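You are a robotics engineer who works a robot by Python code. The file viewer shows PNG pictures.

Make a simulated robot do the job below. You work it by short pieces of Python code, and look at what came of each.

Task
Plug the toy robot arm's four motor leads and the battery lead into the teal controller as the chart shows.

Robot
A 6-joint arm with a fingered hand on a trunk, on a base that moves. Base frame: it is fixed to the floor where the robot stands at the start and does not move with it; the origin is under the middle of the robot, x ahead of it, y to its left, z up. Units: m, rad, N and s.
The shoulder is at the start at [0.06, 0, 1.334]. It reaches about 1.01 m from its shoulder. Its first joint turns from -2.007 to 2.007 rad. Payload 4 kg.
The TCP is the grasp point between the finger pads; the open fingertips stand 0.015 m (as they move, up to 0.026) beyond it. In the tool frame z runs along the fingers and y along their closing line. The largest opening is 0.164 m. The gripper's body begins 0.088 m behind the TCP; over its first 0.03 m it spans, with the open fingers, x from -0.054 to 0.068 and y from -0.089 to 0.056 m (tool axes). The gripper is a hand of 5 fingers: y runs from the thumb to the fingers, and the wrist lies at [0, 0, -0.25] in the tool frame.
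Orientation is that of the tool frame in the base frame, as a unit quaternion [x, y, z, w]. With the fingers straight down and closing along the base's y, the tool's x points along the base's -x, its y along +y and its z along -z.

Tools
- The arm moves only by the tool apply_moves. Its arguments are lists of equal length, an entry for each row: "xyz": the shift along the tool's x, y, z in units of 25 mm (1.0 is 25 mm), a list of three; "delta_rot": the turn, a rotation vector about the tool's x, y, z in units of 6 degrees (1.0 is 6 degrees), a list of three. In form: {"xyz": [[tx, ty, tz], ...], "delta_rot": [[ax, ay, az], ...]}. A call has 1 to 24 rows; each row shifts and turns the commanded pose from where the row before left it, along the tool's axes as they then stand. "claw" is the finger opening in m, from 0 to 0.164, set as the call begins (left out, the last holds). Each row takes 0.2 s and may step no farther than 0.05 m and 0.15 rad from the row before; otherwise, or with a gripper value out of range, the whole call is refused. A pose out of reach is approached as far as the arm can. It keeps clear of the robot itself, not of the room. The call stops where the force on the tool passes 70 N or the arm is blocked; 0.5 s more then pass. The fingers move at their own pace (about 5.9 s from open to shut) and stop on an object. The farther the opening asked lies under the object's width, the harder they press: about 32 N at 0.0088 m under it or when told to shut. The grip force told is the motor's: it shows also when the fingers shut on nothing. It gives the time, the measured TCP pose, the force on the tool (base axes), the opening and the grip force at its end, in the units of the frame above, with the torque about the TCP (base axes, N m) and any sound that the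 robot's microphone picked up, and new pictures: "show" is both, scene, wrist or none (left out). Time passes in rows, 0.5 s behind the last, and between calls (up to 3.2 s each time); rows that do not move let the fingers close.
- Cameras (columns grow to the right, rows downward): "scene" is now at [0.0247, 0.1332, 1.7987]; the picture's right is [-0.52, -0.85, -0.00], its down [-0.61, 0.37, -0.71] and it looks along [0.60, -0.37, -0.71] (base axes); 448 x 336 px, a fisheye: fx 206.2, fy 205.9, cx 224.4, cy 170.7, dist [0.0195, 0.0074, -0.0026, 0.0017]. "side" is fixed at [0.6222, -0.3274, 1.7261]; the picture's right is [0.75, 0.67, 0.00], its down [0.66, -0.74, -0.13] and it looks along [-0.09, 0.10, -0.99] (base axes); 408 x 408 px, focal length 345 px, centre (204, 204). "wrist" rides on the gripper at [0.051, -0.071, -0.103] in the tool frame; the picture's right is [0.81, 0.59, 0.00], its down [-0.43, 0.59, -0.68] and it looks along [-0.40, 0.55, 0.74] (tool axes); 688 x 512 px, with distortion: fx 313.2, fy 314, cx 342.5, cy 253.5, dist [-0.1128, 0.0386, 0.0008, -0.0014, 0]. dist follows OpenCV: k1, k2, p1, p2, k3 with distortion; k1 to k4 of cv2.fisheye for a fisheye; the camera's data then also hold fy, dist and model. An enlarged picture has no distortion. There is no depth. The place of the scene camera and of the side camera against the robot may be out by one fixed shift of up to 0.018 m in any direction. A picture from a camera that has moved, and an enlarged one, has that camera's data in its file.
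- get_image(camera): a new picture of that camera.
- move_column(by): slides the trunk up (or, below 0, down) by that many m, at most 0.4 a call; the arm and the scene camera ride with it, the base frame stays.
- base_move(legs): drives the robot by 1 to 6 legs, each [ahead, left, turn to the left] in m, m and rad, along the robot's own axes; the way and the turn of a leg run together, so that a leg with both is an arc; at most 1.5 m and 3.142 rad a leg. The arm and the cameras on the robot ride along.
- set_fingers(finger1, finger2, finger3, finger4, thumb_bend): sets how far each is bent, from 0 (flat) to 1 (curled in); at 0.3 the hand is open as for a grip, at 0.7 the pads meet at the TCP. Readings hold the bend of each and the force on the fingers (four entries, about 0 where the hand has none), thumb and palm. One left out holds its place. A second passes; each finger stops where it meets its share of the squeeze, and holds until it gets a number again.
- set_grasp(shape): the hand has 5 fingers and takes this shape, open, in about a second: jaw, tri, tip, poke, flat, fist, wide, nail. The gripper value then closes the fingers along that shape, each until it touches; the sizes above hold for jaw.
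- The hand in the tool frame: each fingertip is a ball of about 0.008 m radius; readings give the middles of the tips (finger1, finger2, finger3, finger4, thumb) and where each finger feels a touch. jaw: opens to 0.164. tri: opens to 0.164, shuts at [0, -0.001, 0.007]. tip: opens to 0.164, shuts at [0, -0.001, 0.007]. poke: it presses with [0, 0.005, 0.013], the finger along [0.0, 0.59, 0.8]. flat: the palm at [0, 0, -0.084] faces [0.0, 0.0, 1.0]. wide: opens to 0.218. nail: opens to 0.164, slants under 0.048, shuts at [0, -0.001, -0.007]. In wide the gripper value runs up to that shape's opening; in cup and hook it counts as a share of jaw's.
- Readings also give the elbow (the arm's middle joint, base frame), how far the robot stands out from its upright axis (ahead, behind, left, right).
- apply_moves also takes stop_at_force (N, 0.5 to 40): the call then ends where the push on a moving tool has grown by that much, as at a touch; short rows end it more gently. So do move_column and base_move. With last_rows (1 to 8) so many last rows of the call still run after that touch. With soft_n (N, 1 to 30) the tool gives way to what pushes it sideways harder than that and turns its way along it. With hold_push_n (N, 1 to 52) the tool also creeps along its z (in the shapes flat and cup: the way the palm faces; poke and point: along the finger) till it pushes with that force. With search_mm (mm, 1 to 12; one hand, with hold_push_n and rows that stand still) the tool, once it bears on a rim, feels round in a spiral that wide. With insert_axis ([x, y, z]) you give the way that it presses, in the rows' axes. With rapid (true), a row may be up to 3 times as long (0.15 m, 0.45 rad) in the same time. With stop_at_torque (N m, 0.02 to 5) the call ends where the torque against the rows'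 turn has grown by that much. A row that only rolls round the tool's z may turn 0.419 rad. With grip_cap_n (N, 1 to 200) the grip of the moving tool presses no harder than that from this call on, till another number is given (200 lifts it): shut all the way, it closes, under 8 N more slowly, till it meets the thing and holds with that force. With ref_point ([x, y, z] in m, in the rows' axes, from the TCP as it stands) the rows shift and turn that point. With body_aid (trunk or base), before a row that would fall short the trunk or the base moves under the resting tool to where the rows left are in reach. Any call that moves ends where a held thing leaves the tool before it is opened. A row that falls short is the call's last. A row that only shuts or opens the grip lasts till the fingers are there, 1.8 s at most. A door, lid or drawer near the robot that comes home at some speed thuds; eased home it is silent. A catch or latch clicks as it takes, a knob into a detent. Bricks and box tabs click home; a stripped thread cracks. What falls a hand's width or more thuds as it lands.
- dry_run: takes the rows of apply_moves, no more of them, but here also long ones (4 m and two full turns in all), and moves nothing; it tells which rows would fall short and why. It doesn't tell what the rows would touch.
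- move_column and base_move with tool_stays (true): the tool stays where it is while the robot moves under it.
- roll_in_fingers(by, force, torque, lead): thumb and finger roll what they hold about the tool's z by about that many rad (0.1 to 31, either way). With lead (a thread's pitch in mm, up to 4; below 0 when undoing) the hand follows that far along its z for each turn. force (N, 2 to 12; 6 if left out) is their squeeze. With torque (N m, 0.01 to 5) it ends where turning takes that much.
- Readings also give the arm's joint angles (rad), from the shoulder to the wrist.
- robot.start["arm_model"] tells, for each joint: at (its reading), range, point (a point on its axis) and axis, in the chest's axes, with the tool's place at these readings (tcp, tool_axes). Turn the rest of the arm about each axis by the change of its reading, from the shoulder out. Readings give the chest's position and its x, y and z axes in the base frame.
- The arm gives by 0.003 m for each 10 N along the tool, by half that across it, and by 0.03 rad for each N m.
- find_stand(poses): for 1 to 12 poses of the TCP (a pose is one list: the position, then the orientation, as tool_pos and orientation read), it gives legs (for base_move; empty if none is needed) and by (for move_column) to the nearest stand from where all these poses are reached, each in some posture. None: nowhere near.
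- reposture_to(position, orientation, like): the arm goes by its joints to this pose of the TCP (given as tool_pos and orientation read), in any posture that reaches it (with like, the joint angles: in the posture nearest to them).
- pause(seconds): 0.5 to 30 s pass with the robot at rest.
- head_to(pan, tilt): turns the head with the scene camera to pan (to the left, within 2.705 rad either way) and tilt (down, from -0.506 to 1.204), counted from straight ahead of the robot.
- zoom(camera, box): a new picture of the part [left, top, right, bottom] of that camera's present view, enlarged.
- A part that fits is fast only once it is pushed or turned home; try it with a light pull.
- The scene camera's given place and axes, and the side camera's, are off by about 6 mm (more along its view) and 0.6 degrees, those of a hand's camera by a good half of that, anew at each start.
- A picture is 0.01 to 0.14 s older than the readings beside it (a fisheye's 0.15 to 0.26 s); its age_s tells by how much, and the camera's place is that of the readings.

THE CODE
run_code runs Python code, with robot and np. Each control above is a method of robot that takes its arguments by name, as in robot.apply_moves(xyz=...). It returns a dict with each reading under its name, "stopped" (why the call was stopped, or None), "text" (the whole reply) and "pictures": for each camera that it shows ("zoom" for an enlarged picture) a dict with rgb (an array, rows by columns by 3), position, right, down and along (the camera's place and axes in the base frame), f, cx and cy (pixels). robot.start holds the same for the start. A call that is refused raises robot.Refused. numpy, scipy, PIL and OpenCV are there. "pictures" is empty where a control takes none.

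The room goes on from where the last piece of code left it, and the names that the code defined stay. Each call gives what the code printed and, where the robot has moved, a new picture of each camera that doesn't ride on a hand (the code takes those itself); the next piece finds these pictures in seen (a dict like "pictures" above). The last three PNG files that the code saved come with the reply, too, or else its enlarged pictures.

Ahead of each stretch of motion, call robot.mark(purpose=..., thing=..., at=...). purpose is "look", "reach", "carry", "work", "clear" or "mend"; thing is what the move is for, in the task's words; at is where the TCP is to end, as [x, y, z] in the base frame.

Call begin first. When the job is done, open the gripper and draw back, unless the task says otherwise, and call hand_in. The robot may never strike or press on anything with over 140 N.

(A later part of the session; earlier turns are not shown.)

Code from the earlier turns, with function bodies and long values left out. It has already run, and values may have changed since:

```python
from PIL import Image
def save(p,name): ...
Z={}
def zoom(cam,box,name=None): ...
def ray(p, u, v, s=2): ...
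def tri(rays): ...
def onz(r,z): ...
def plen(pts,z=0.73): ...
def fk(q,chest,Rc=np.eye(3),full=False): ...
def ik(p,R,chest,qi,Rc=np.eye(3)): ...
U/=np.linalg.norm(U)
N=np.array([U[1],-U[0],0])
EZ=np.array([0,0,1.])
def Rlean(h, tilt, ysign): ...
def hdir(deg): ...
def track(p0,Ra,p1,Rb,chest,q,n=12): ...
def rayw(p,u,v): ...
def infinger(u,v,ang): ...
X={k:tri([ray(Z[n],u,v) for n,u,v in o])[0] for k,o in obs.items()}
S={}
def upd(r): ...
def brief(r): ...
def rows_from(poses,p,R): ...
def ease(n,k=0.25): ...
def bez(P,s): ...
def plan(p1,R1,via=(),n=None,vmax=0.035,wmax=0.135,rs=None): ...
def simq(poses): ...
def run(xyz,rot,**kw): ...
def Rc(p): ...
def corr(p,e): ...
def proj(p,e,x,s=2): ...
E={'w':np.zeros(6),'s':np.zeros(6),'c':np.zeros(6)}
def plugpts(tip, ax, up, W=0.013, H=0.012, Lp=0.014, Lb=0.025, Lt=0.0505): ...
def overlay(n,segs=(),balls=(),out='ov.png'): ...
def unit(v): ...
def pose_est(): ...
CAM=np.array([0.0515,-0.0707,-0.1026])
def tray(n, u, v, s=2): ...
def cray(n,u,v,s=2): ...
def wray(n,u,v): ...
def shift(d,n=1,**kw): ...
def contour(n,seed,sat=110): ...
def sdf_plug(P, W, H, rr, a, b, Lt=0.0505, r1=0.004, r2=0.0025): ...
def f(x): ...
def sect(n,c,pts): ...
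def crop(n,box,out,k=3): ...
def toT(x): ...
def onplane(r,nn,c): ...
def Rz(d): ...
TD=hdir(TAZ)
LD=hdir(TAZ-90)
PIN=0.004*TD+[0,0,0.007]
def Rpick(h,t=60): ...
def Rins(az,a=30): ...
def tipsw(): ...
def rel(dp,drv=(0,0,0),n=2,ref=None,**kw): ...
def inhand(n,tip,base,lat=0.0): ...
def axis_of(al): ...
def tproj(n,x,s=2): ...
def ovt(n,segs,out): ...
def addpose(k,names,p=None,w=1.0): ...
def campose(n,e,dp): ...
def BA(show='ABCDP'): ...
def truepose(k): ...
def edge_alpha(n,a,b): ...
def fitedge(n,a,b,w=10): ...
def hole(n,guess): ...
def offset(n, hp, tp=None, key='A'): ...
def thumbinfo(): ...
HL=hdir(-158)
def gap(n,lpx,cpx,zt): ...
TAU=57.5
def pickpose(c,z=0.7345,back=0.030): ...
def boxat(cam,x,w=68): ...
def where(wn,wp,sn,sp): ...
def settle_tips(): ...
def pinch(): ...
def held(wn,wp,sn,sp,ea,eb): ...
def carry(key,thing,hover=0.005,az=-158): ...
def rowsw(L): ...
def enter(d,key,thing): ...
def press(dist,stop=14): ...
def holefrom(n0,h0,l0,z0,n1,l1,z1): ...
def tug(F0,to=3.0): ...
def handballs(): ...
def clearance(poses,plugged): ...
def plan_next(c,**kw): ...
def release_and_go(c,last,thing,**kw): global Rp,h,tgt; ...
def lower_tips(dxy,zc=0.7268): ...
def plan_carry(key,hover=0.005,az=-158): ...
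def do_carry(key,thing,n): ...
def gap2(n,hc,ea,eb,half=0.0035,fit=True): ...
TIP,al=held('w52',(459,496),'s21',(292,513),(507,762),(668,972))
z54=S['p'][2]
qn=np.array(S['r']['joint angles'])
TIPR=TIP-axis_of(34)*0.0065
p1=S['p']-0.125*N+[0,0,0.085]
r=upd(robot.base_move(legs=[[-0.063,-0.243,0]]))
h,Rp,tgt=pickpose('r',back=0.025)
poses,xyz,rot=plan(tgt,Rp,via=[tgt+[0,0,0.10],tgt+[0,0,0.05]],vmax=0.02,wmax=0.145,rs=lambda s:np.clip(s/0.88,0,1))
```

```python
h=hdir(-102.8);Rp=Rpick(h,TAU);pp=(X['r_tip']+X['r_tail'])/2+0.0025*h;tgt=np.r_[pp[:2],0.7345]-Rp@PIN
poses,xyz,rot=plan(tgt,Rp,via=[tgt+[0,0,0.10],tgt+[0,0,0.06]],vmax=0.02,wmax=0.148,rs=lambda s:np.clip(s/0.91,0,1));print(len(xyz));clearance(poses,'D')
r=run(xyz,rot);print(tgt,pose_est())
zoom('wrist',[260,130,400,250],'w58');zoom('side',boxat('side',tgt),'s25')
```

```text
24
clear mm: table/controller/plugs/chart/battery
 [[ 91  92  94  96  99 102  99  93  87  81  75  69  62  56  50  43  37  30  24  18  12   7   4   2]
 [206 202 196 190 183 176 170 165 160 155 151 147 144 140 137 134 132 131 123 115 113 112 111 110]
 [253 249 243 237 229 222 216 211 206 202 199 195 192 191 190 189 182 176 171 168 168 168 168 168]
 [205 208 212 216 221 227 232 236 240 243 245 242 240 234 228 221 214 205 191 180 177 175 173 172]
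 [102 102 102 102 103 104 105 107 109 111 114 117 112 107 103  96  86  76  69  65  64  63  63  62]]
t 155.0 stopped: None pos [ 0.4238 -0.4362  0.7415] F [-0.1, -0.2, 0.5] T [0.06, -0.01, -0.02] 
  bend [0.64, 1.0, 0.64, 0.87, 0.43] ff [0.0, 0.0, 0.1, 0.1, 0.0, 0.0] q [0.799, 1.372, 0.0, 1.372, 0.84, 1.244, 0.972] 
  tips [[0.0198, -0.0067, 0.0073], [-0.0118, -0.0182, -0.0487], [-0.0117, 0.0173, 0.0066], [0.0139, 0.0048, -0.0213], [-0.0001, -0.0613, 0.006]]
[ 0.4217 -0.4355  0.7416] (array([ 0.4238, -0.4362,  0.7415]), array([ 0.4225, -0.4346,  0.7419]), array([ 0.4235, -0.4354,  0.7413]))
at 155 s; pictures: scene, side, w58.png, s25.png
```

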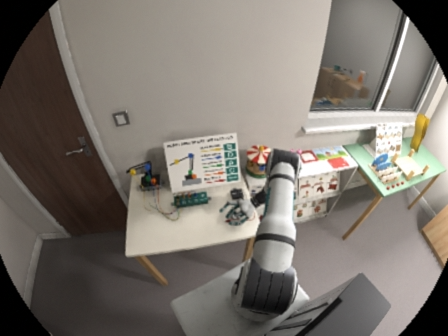

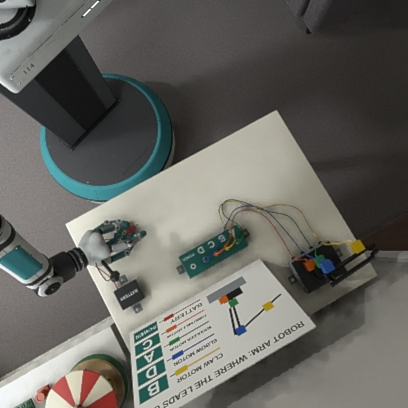

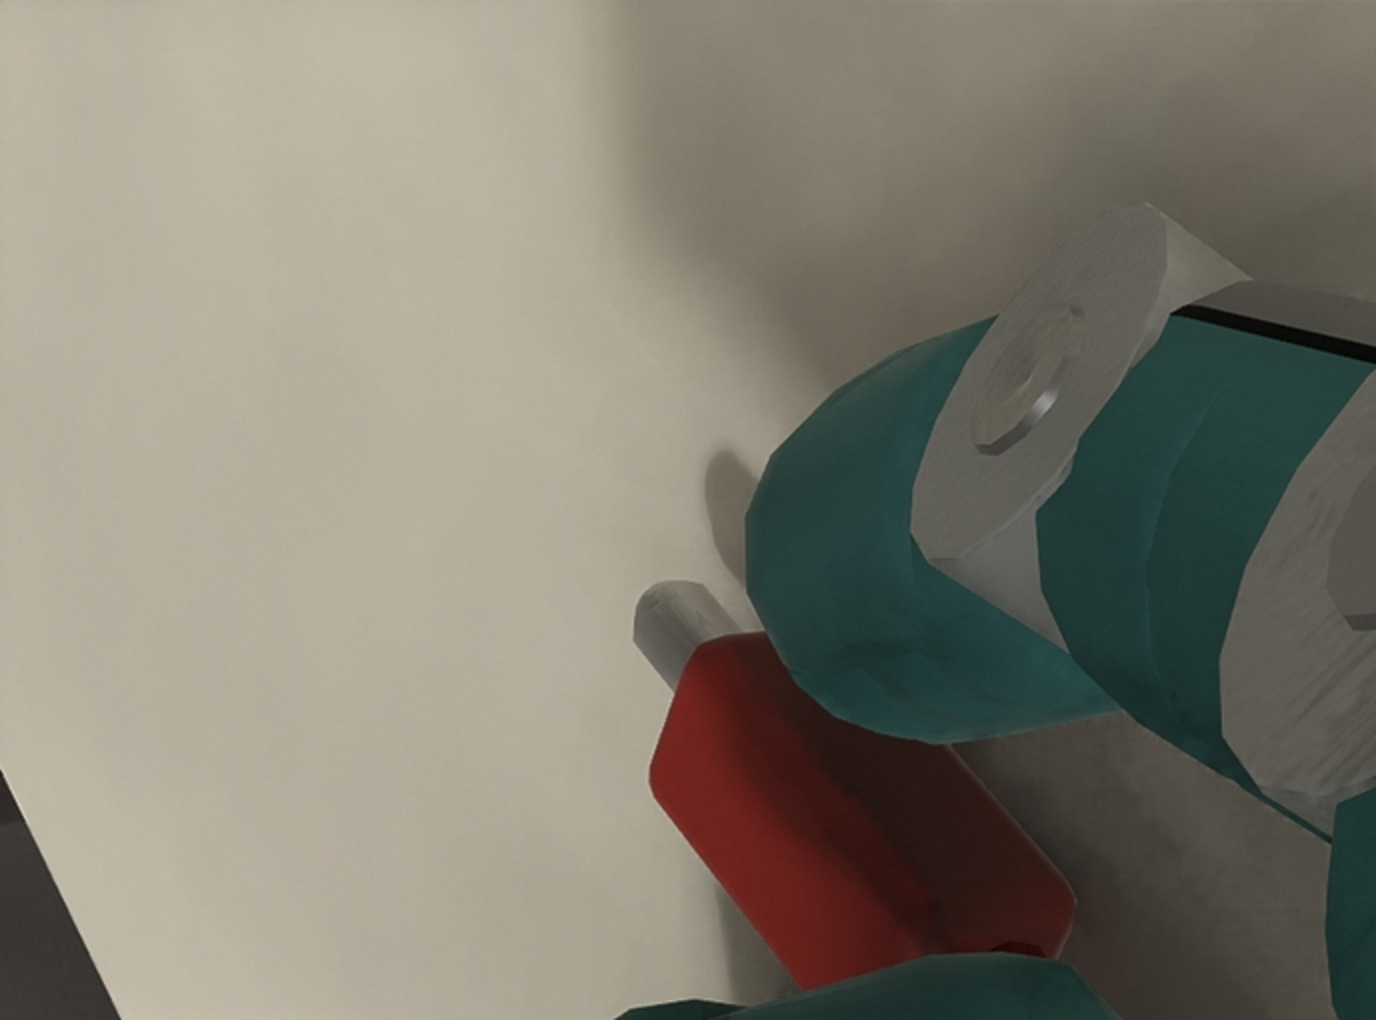

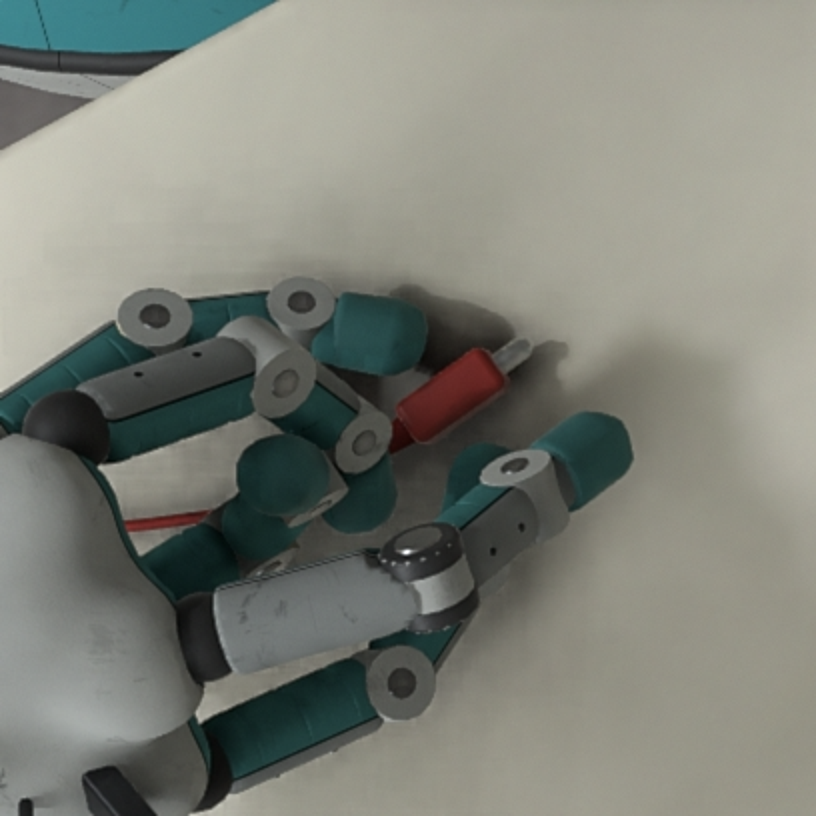

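```python
dl=where('w58',(653,592),'s25',(531,344))
r=rel(dl*0.9+[0,0,-0.0015],n=2)
r=upd(robot.set_fingers(finger1=0.66,finger3=0.66));pose_est()
r=lower_tips([0,0,0],0.7266);zoom('wrist',[260,130,400,250],'w59')
if min(r['finger forces'][0],r['finger forces'][2])>0.7:
    r=pinch();zoom('wrist',[260,130,400,250],'w60');zoom('side',boxat('side',tgt),'s26')
```

```text
[ 0.4283 -0.4074  0.7256] [np.float64(0.0), np.float64(0.0)] lat -1.4 along -24.7 up -8.8
t 155.9 stopped: None pos [ 0.4215 -0.4353  0.7407] F [0.2, -0.1, 0.1] T [-0.01, -0.01, 0.01] 
  bend [0.64, 1.0, 0.64, 0.87, 0.43] ff [0.0, 0.0, 0.1, 0.1, 0.0, 0.1] q [0.803, 1.372, 0.0, 1.377, 0.84, 1.241, 0.967] 
  tips [[0.0198, -0.0067, 0.0073], [-0.0118, -0.0182, -0.0487], [-0.0117, 0.0173, 0.0066], [0.0139, 0.0048, -0.0213], [-0.0001, -0.0613, 0.006]]
t 159.4 stopped: stopped in row 9: the force on the tool changed by as much as was asked; the commanded pose now lies on the row's line, as far along as the tool got pos [ 0.422  -0.4359  0.7358] F [0.2, 1.1, 5.0] T [0.1, -0.01, -0.01] 
  bend [0.67, 1.0, 0.66, 0.87, 0.43] ff [1.8, 0.0, 2.4, 0.1, 0.0, 0.1] q [0.801, 1.388, 0.0, 1.358, 0.84, 1.244, 0.97] 
  tips [[0.0147, -0.0031, 0.0057], [-0.0118, -0.0182, -0.0487], [-0.0085, 0.0129, 0.0058], [0.0139, 0.0048, -0.0213], [-0.0001, -0.0613, 0.006]]
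[[0.0148, 0.0014, 0.0153], None, [-0.0058, 0.0141, 0.0155], None, None]
pinch z 0.7286863753479724
   along 2.2 lat 13.7 up -1.1
   along 33.1 lat 1.2 up 51.6
   along 1.8 lat -14.5 up -0.6
   along 28.2 lat 8.4 up 8.5
   along -28.2 lat 36.0 up 45.8
t 160.3 stopped: None pos [ 0.4217 -0.4357  0.7344] F [-0.05, -0.23, 1.75] T [0.0, 0.03, -0.01] 
  bend [0.67, 1.0, 0.67, 0.87, 0.43] ff [3.7, 0.1, 3.4, 0.0, 0.0, 0.0] q [0.803, 1.388, 0.0, 1.361, 0.84, 1.243, 0.967] 
  tips [[0.0114, -0.0048, 0.008], [-0.0118, -0.0182, -0.0487], [-0.0076, 0.0091, 0.0081], [0.0139, 0.0048, -0.0213], [-0.0001, -0.0613, 0.006]]
t 161.2 stopped: None pos [ 0.4216 -0.4355  0.734 ] F [-0.01, -0.26, 0.3] T [-0.02, 0.0, 0.0] 
  bend [0.68, 1.0, 0.68, 0.87, 0.43] ff [9.4, 0.0, 9.5, 0.0, 0.1, 0.0] q [0.803, 1.388, 0.0, 1.361, 0.84, 1.241, 0.967] 
  tips [[0.0093, -0.0063, 0.0073], [-0.0118, -0.0182, -0.0487], [-0.0082, 0.0064, 0.0071], [0.0139, 0.0048, -0.0213], [-0.0001, -0.0613, 0.006]]
[[0.0052, -0.0037, 0.0066], None, [-0.0036, 0.0037, 0.0068], None, None]
   along -2.2 lat 11.2 up 2.9
   along 33.0 lat 1.2 up 51.7
   along -2.1 lat -10.4 up 3.0
   along 28.2 lat 8.4 up 8.5
   along -28.1 lat 36.0 up 45.8
at 161 s; pictures: scene, side, w59.png, w60.png, s26.png
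```

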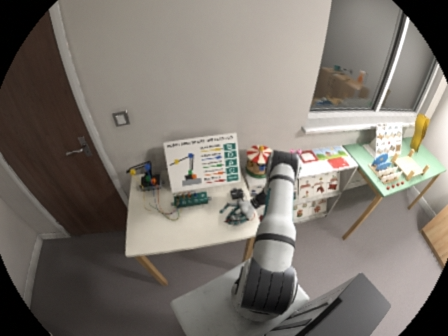

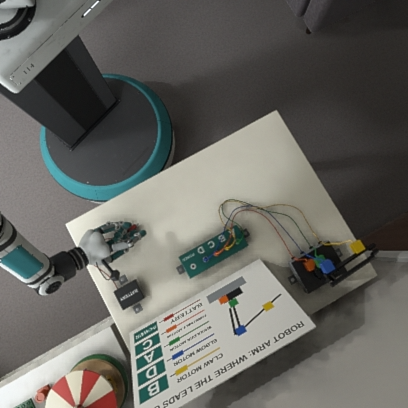

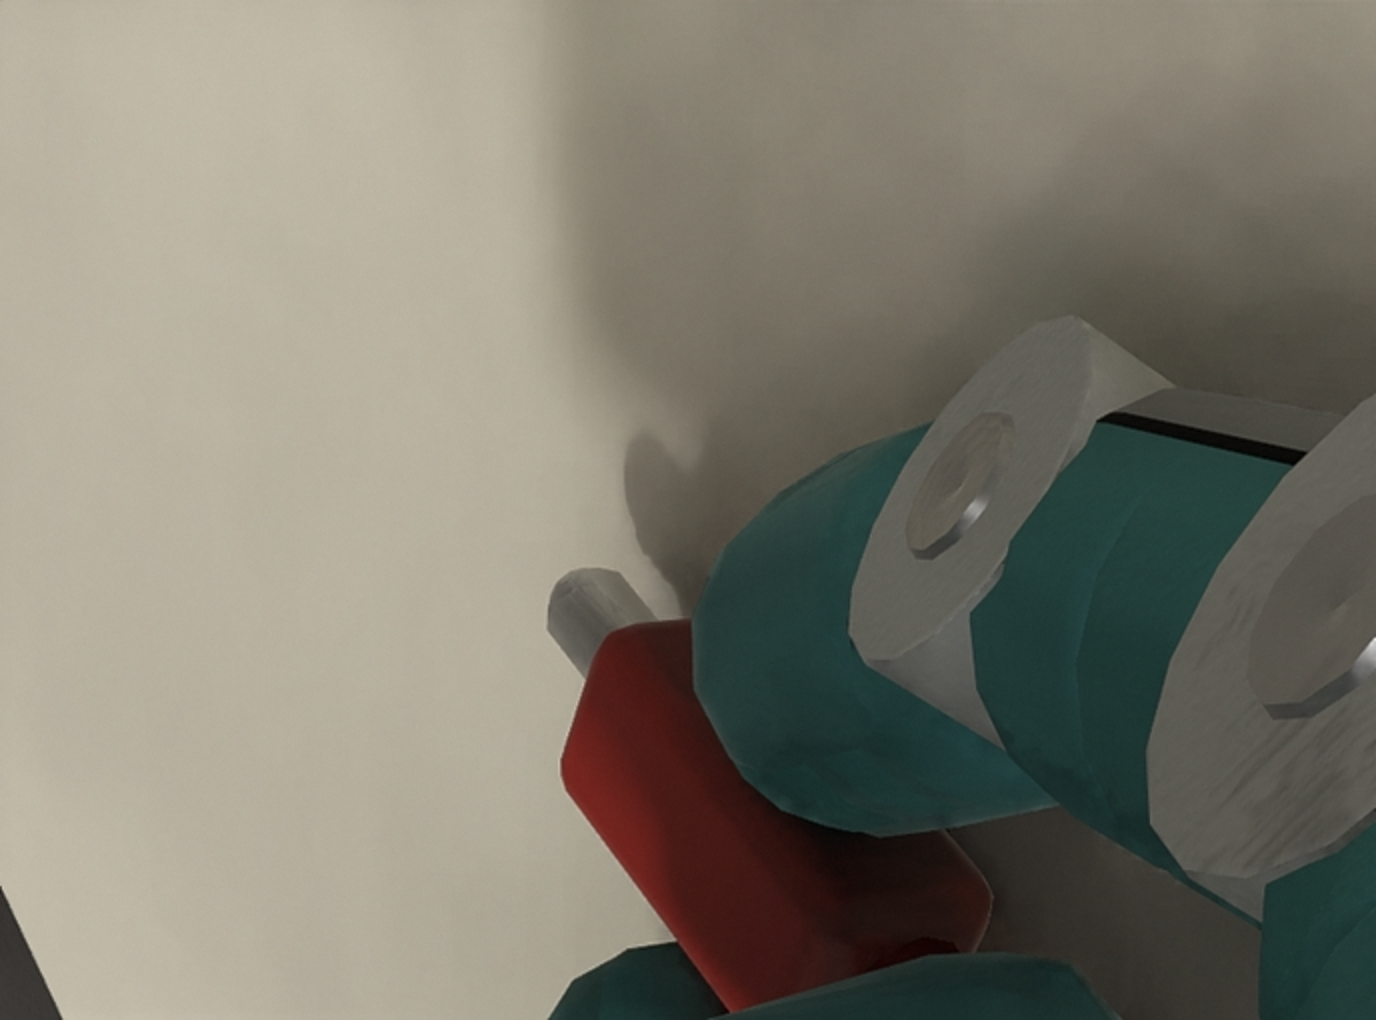

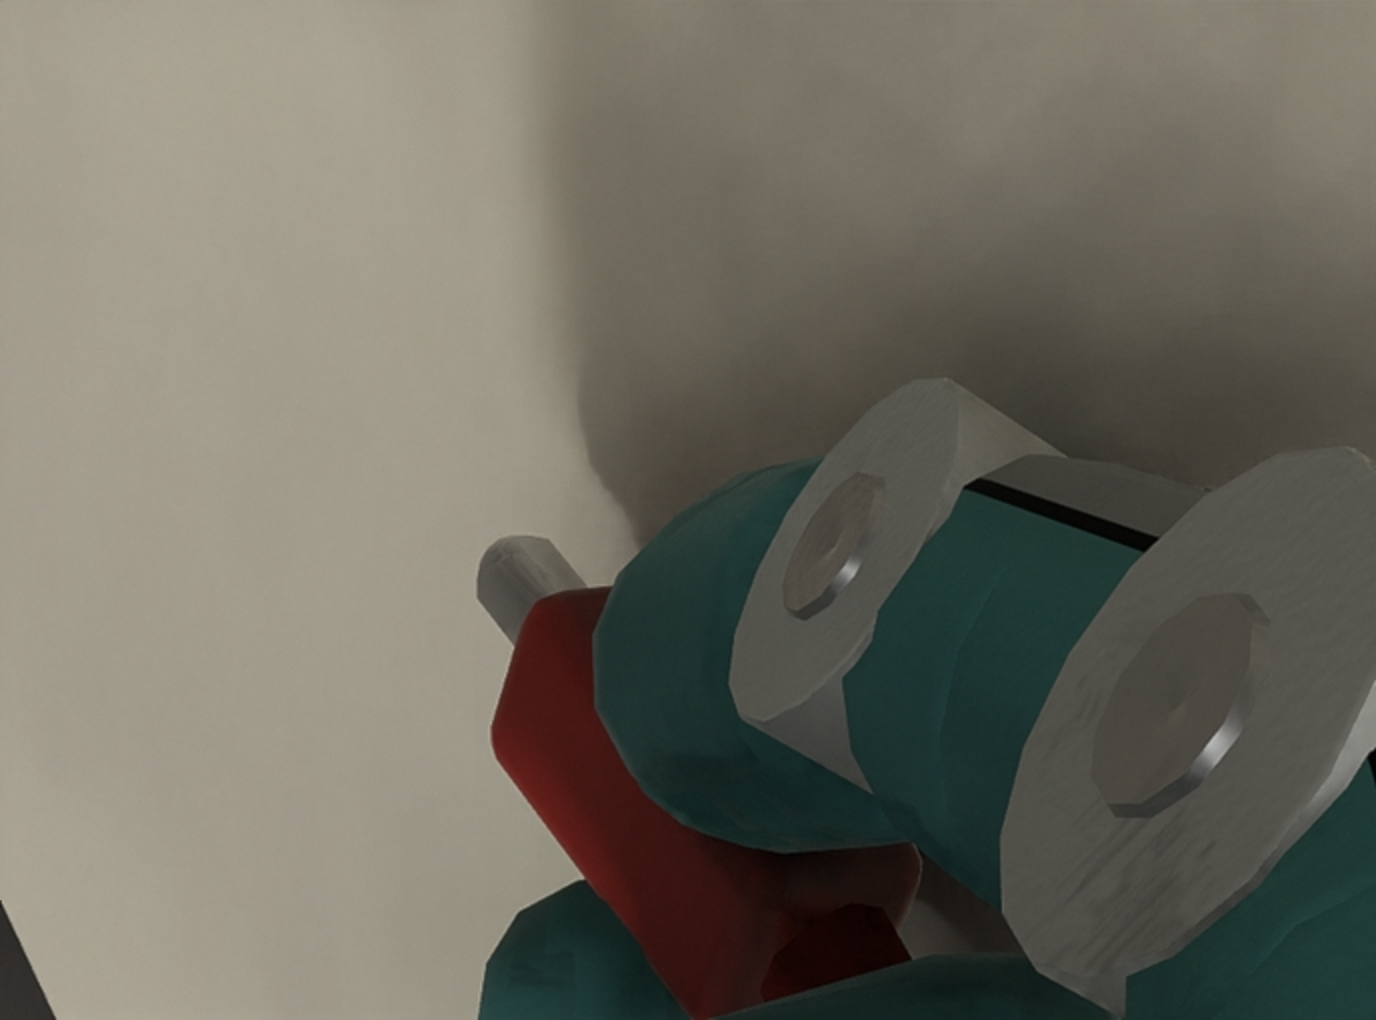

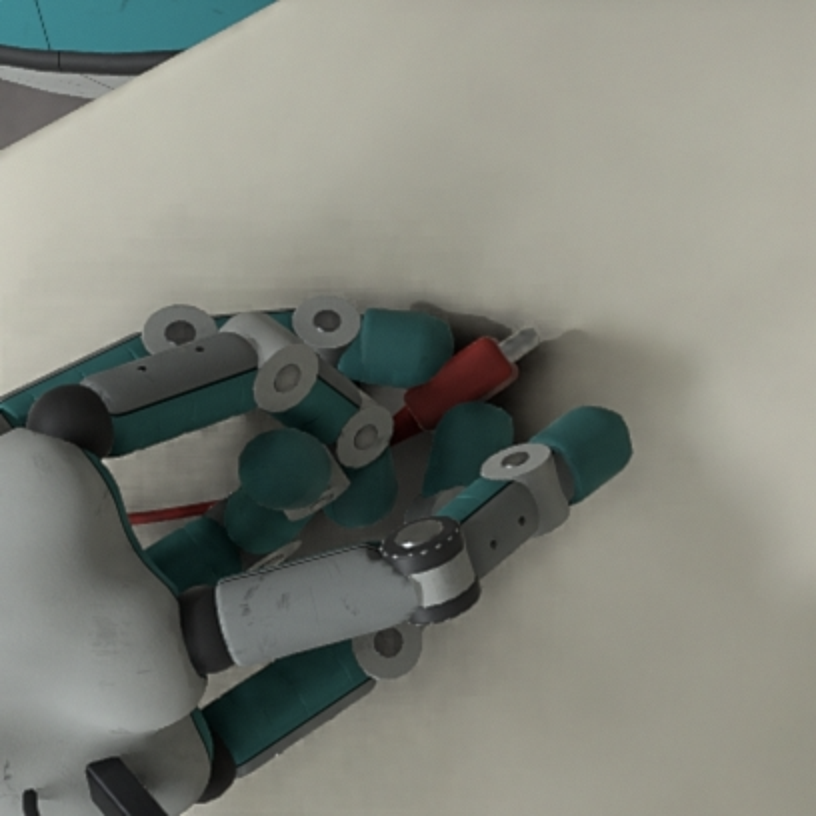

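```python
TIP,al=held('w60',(497,548),'s26',(538,333),(507,772),(672,988));print(TIP)
AZ=-170;HL=hdir(AZ);Ri=Rins(AZ,al);tgt=X['P']+[0,0,0.005]-Ri@TIP
poses,xyz,rot=plan(tgt,Ri,via=[S['p']+[0,0,0.07],tgt+0.07*hdir(-150)+[0,0,0.015],tgt+[0,0,0.018]],vmax=0.018,wmax=0.13,rs=lambda s:np.clip((s-0.05)/0.80,0,1))
print(simq(poses).round(3));clearance(poses,'ABCD')
BX=np.array([0.507,-0.569,0.733]);TAIL=TIP-axis_of(al)*0.045
print(np.array([[(p+R@TIP-X['P'])@N,(p+R@TIP-X['P'])@U,(p+R@TIP)[2],np.linalg.norm(p+R@TAIL-BX)] for p,R in poses]).round(3).T)
```

```text
tip [-0.0068 -0.0094  0.0308] [np.float64(0.2), np.float64(0.2)] lat 8.058707576319862e-06 alpha 34.10152585029303
[-0.0067 -0.0095  0.0304]
[[ 0.421 -0.436  0.737  0.806  1.388  1.36   0.838  1.245  0.971  0.   ]
 [ 0.421 -0.436  0.74   0.806  1.378  1.368  0.838  1.245  0.972  0.   ]
 [ 0.422 -0.435  0.745  0.805  1.366  1.378  0.838  1.247  0.975  0.   ]
 [ 0.424 -0.435  0.751  0.796  1.341  1.395  0.829  1.234  0.949  0.   ]
 [ 0.428 -0.435  0.758  0.779  1.305  1.421  0.812  1.203  0.891  0.   ]
 [ 0.434 -0.434  0.765  0.756  1.265  1.447  0.793  1.165  0.825  0.   ]
 [ 0.442 -0.433  0.772  0.728  1.222  1.473  0.775  1.119  0.75   0.   ]
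 [ 0.452 -0.432  0.778  0.698  1.184  1.495  0.761  1.069  0.675  0.   ]
 [ 0.464 -0.431  0.783  0.667  1.149  1.515  0.749  1.017  0.601  0.   ]
 [ 0.476 -0.429  0.788  0.635  1.118  1.532  0.74   0.961  0.526  0.   ]
 [ 0.489 -0.427  0.791  0.603  1.091  1.547  0.735  0.903  0.449  0.   ]
 [ 0.502 -0.424  0.794  0.572  1.067  1.562  0.733  0.841  0.369  0.   ]
 [ 0.515 -0.422  0.796  0.541  1.046  1.577  0.738  0.777  0.283  0.   ]
 [ 0.529 -0.419  0.797  0.512  1.029  1.592  0.749  0.71   0.19   0.   ]
 [ 0.542 -0.416  0.799  0.483  1.014  1.608  0.77   0.641  0.087  0.   ]
 [ 0.554 -0.413  0.799  0.457  1.002  1.625  0.805  0.57  -0.032  0.   ]
 [ 0.566 -0.41   0.8    0.432  0.993  1.643  0.861  0.499 -0.173  0.   ]
 [ 0.576 -0.407  0.799  0.41   0.987  1.662  0.949  0.431 -0.348  0.   ]
 [ 0.586 -0.404  0.799  0.39   0.984  1.682  1.085  0.368 -0.573  0.   ]
 [ 0.595 -0.401  0.798  0.373  0.984  1.702  1.287  0.319 -0.866  0.   ]
 [ 0.602 -0.398  0.797  0.359  0.988  1.722  1.559  0.292 -1.233  0.   ]
 [ 0.609 -0.395  0.796  0.349  0.995  1.741  1.862  0.297 -1.634  0.   ]
 [ 0.614 -0.393  0.794  0.342  1.005  1.747  2.026  0.314 -1.856  0.   ]
 [ 0.617 -0.392  0.792  0.337  1.012  1.735  2.022  0.311 -1.848  0.   ]
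 [ 0.619 -0.391  0.791  0.334  1.019  1.728  2.023  0.309 -1.846  0.   ]
 [ 0.62  -0.39   0.789  0.333  1.023  1.723  2.025  0.308 -1.846  0.   ]
 [ 0.62  -0.39   0.788  0.332  1.027  1.72   2.027  0.308 -1.848  0.   ]
 [ 0.62  -0.39   0.787  0.332  1.029  1.719  2.029  0.309 -1.851  0.   ]
 [ 0.62  -0.39   0.787  0.332  1.03   1.718  2.031  0.309 -1.852  0.   ]]
clear mm: table/controller/plugs/chart/battery
 [[  3   6  11  17  23  29  35  40  44  48  51  53  55  57  58  59  59  60  56  50  43  36  31  30  28  26  25  24  24]
 [110 111 111 112 114 116 111 102  94  87  79  71  62  53  46  41  36  34  32  31  28  20  13  10   8   7   6   5   5]
 [169 169 168 167 165 162 158 153 147 137 124 112  99  87  76  65  55  46  38  31  24  19  14  11   9   8   7   6   6]
 [171 173 174 178 184 191 193 192 189 186 180 175 169 163 156 146 136 127 119 111 105  99  95  92  90  88  87  87  86]
 [ 59  62  63  62  62  64  69  75  71  70  73  73  69  68  72  78  85  93 100 107 113 113 114 115 116 115 115 115 115]]
[[-0.183 -0.183 -0.182 -0.181 -0.179 -0.175 -0.169 -0.161 -0.151 -0.141 -0.129 -0.118 -0.105 -0.093 -0.081 -0.069 -0.057 -0.046 -0.036 -0.027 -0.018 -0.011
  -0.005 -0.003 -0.001 -0.    -0.    -0.     0.   ]
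 [-0.08  -0.08  -0.079 -0.079 -0.078 -0.076 -0.074 -0.07  -0.067 -0.063 -0.058 -0.053 -0.048 -0.043 -0.038 -0.033 -0.028 -0.024 -0.019 -0.015 -0.011 -0.008
  -0.005 -0.003 -0.001 -0.    -0.    -0.     0.   ]
 [ 0.73   0.734  0.739  0.744  0.749  0.755  0.76   0.764  0.767  0.769  0.771  0.771  0.772  0.772  0.771  0.771  0.77   0.769  0.768  0.767  0.765  0.764
   0.763  0.761  0.759  0.758  0.756  0.755  0.755]
 [ 0.15   0.15   0.149  0.148  0.146  0.143  0.141  0.139  0.139  0.139  0.142  0.146  0.151  0.158  0.166  0.174  0.183  0.191  0.2    0.207  0.214  0.219
   0.223  0.226  0.227  0.227  0.227  0.227  0.227]]
at 161 s; pictures: none, as the robot has not moved
```

```python
do_carry('P','red battery lead plug to POWER socket','w61')
```

```text
t 168.0 stopped: None pos [ 0.6197 -0.3886  0.7871] F [0.9, 0.3, 0.8] T [0.01, -0.03, -0.03] 
  bend [0.68, 1.0, 0.68, 0.87, 0.43] ff [9.4, 0.0, 9.5, 0.0, 0.0, 0.0] q [0.328, 1.025, 0.0, 1.724, 2.044, 0.311, -1.861] 
  tips [[0.0093, -0.0063, 0.0073], [-0.0118, -0.0182, -0.0487], [-0.0082, 0.0064, 0.0071], [0.0141, 0.005, -0.0219], [-0.0001, -0.0613, 0.006]]
tip-socket [-0.3705  1.02    5.1772]
thumb n -57.9 z-table 33.5
[685.3122 710.4089] [611.8814 647.6802]
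at 168 s; pictures: scene, side, w61.png, c5.png, w.png
```

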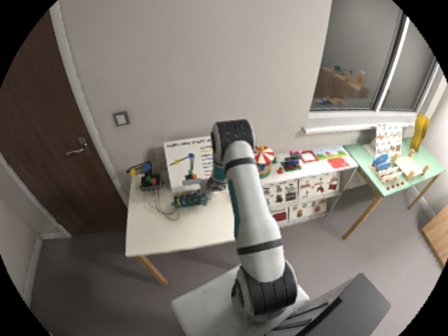

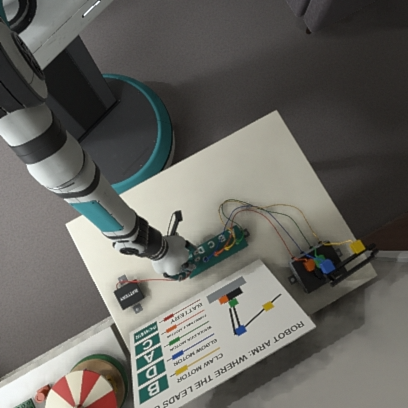

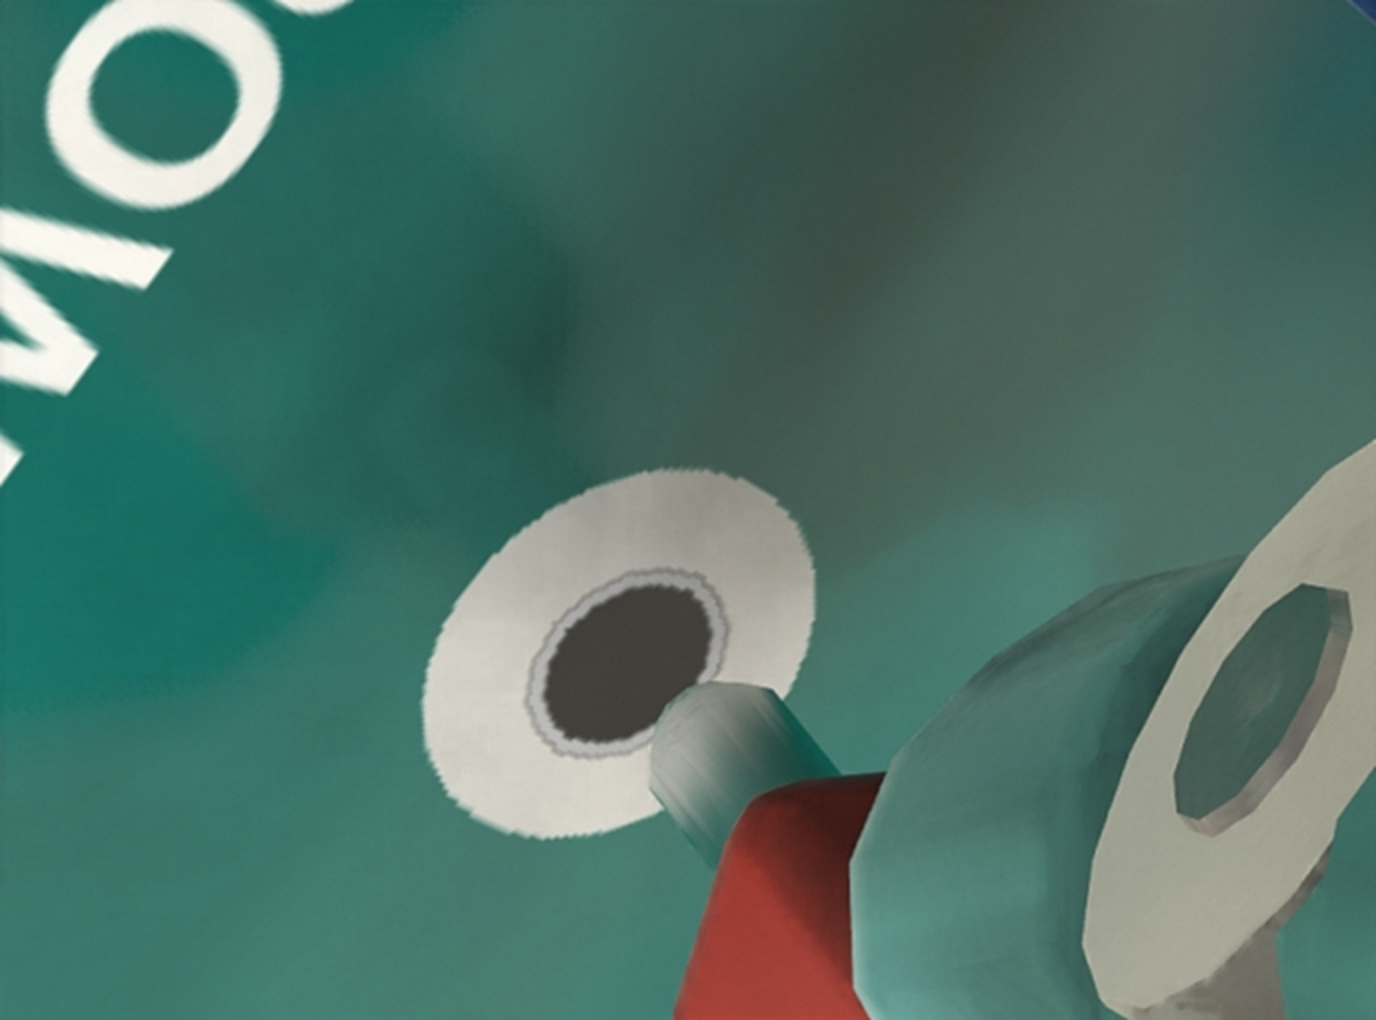

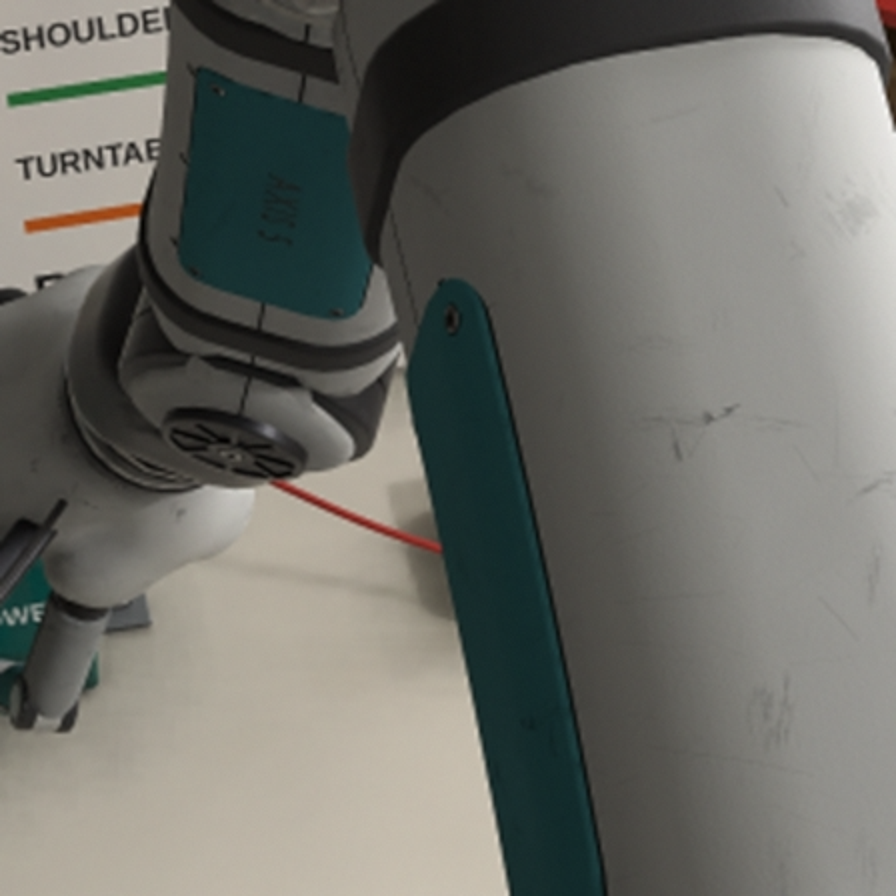

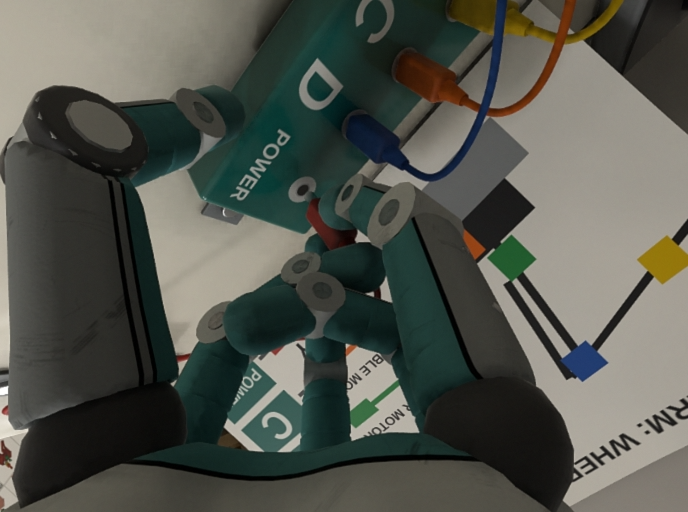

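```python
d1=offset('w61',(628,664),(709,738),'P')
d2=offset('w61',(628,664),(685,710),'P')
ax=S['R'].T@(-EZ)
print('down in tool',ax)
for k in [0,0.005,0.0095,0.02]:
    t=onplane(tray('w61',709,738),LD,TIP@LD)
    print(k,tproj('w61',t-ax*k))
print(list(Z.keys())[-10:])
zoom('wrist',[280,165,380,260],'w62')
zoom('side',[105,225,215,320],'s62')
```

```text
tip-socket (by z) [-1.2918  1.6309  6.7719] (by depth) [-0.7972  1.2731  6.2037] (pose only) [-0.3216  1.0282  6.7719]
tip-socket (by z) [-1.34    1.6228  5.1536] (by depth) [-0.8454  1.265   4.5855] (pose only) [-0.3698  1.0201  5.1536]
down in tool [-0.3299 -0.4538  0.8278]
0 [709. 738.]
0.005 [780.9343 826.7537]
0.0095 [847.7512 909.1936]
0.02 [1011.8415 1111.6509]
['s22', 's23', 's24', 'w57', 'w58', 's25', 'w59', 'w60', 's26', 'w61']
at 168 s; pictures: w62.png, s62.png
```

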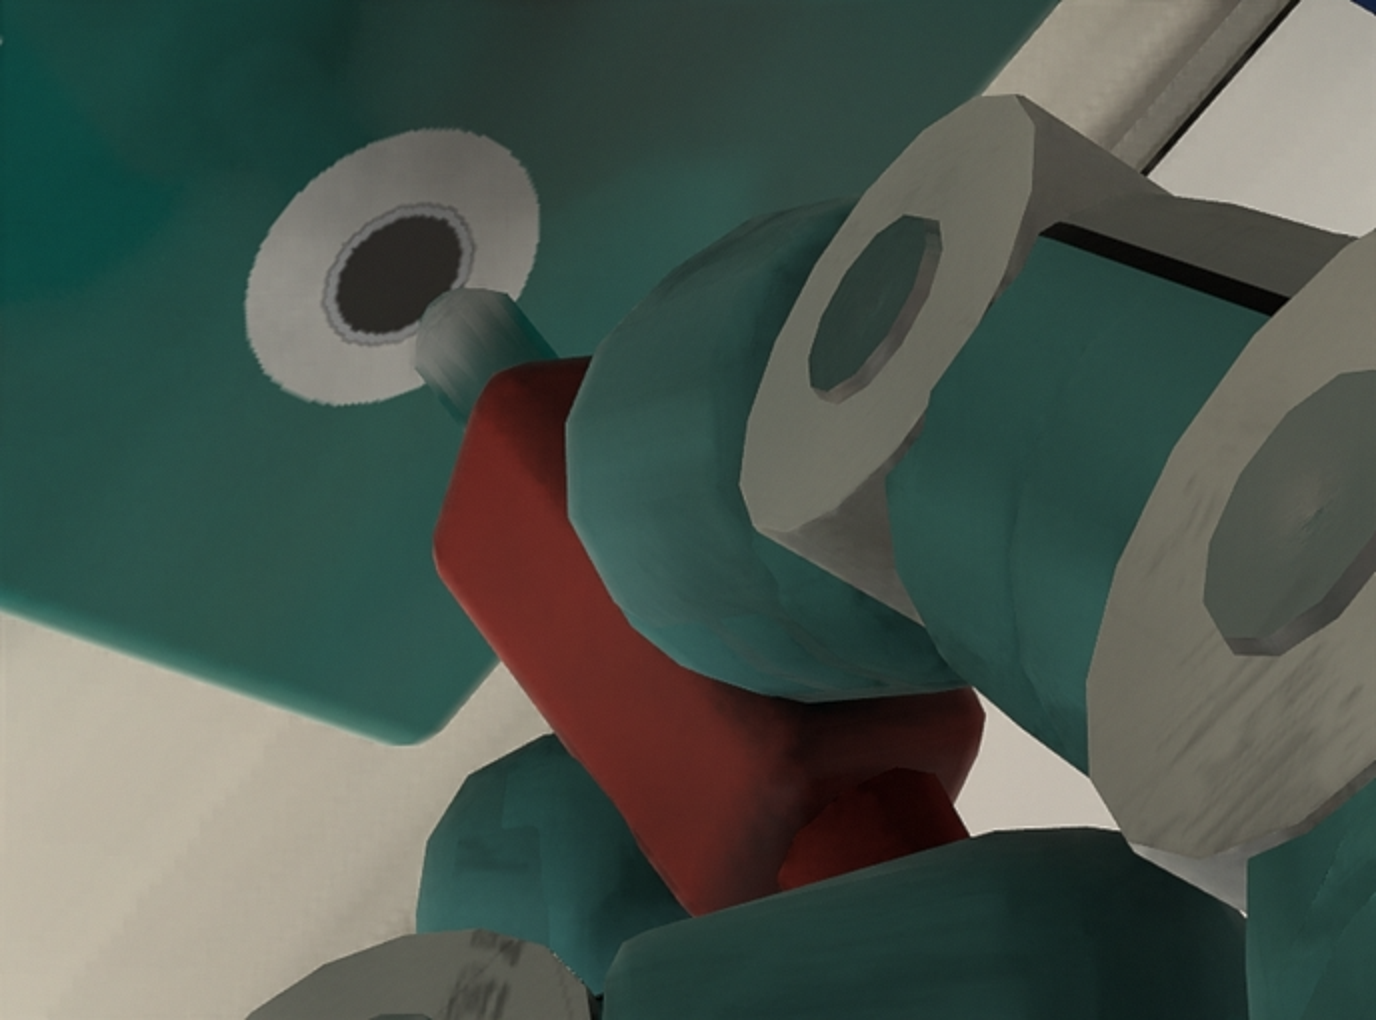

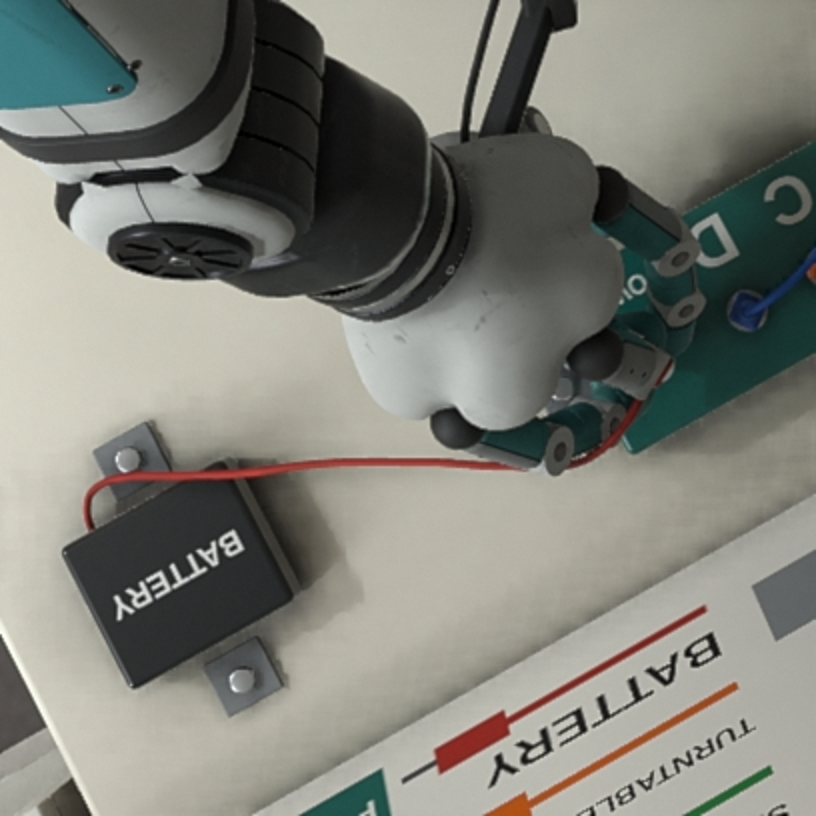

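```python
a,b=fitedge('w62',(452,592),(685,903),8);print(a,b,edge_alpha('w62',a,b))
a,b=fitedge('w62',(452,592),(550,725),8);print(a,b,edge_alpha('w62',a,b))
print(np.degrees(np.arctan2(-ax@TD,ax[2])), ax@LD)
for n in ['w59','w60']:
    print(n,tproj(n,TIP))
    Image.fromarray(Z[n]['rgb']).resize((Z[n]['rgb'].shape[1]*2,Z[n]['rgb'].shape[0]*2),Image.BICUBIC).save(n+'b.png')
print(S['R']@LD, HL, S['R']@CAM)
```

```text
[451.8154 593.0141] [683.8289 904.7508] 33.58068606793617
[451.3762 593.3298] [550.1532 725.7538] 33.650051109734214
34.12612280919637 -0.00019684873038754676
w59 [497. 548.]
w60 [497. 548.]
[-0.1724  0.985   0.0002] [-0.9848 -0.1736  0.    ] [-0.093   0.0682  0.0698]
at 168 s; pictures: w59b.png, w60b.png
```

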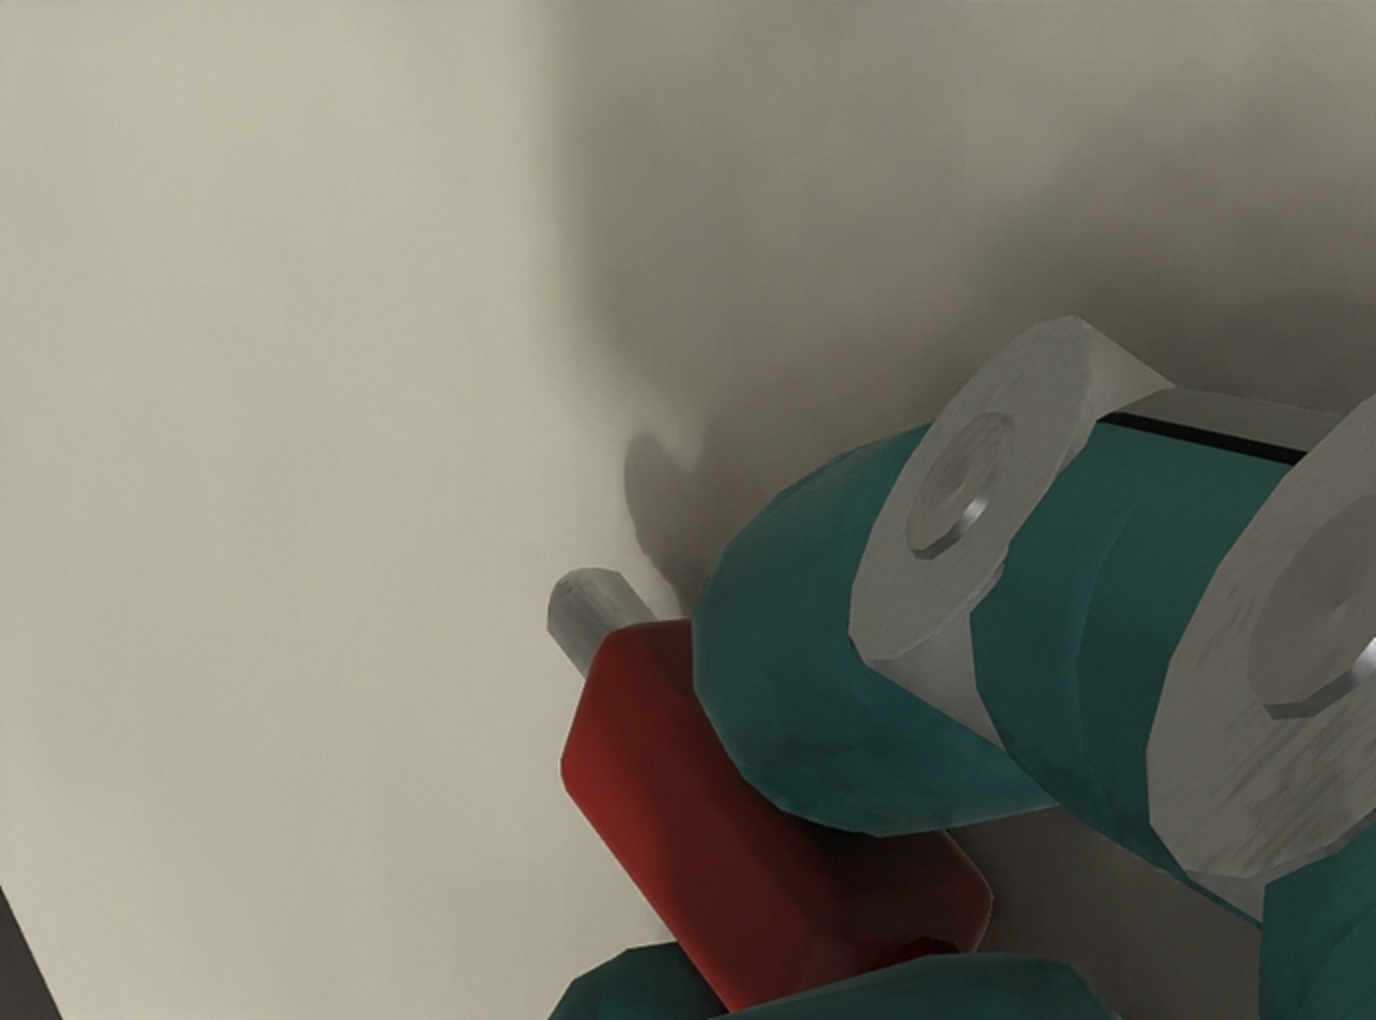

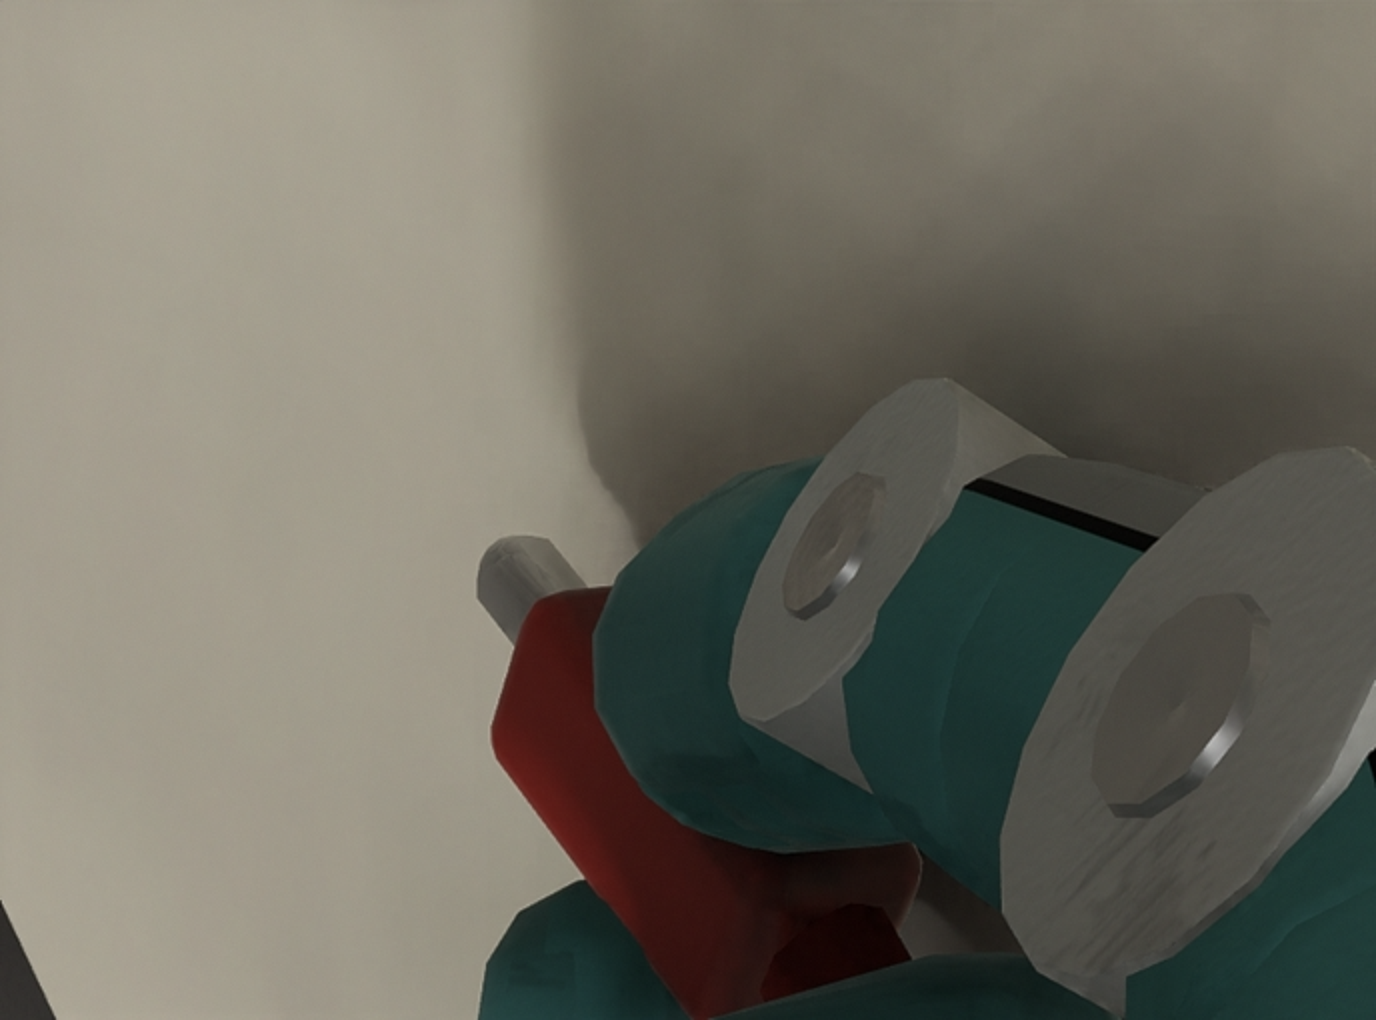

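```python
d=d2.copy();d[2]=0.0056
dep=enter(d,'P','red battery lead plug into POWER socket')
z0=S['p'][2]
zoom('wrist',[265,145,350,215],'w63');print(z0)
```

```text
t 170.6 stopped: stopped in row 10: the force on the tool changed by as much as was asked; the commanded pose now lies on the row's line, as far along as the tool got pos [ 0.6216 -0.3897  0.7774] F [0.0, -0.2, 1.2] T [-0.01, 0.0, 0.0] 
  bend [0.69, 1.0, 0.68, 0.87, 0.43] ff [10.0, 0.0, 10.5, 0.0, 0.0, 0.0] q [0.328, 1.047, 0.0, 1.707, 2.054, 0.311, -1.873] 
  tips [[0.0102, -0.0058, 0.0064], [-0.0118, -0.0182, -0.0487], [-0.0082, 0.0064, 0.0071], [0.0141, 0.005, -0.0219], [-0.0001, -0.0613, 0.006]]
depth 3.0067103792380534
0.7786069515174018
at 171 s; pictures: scene, side, w63.png
```

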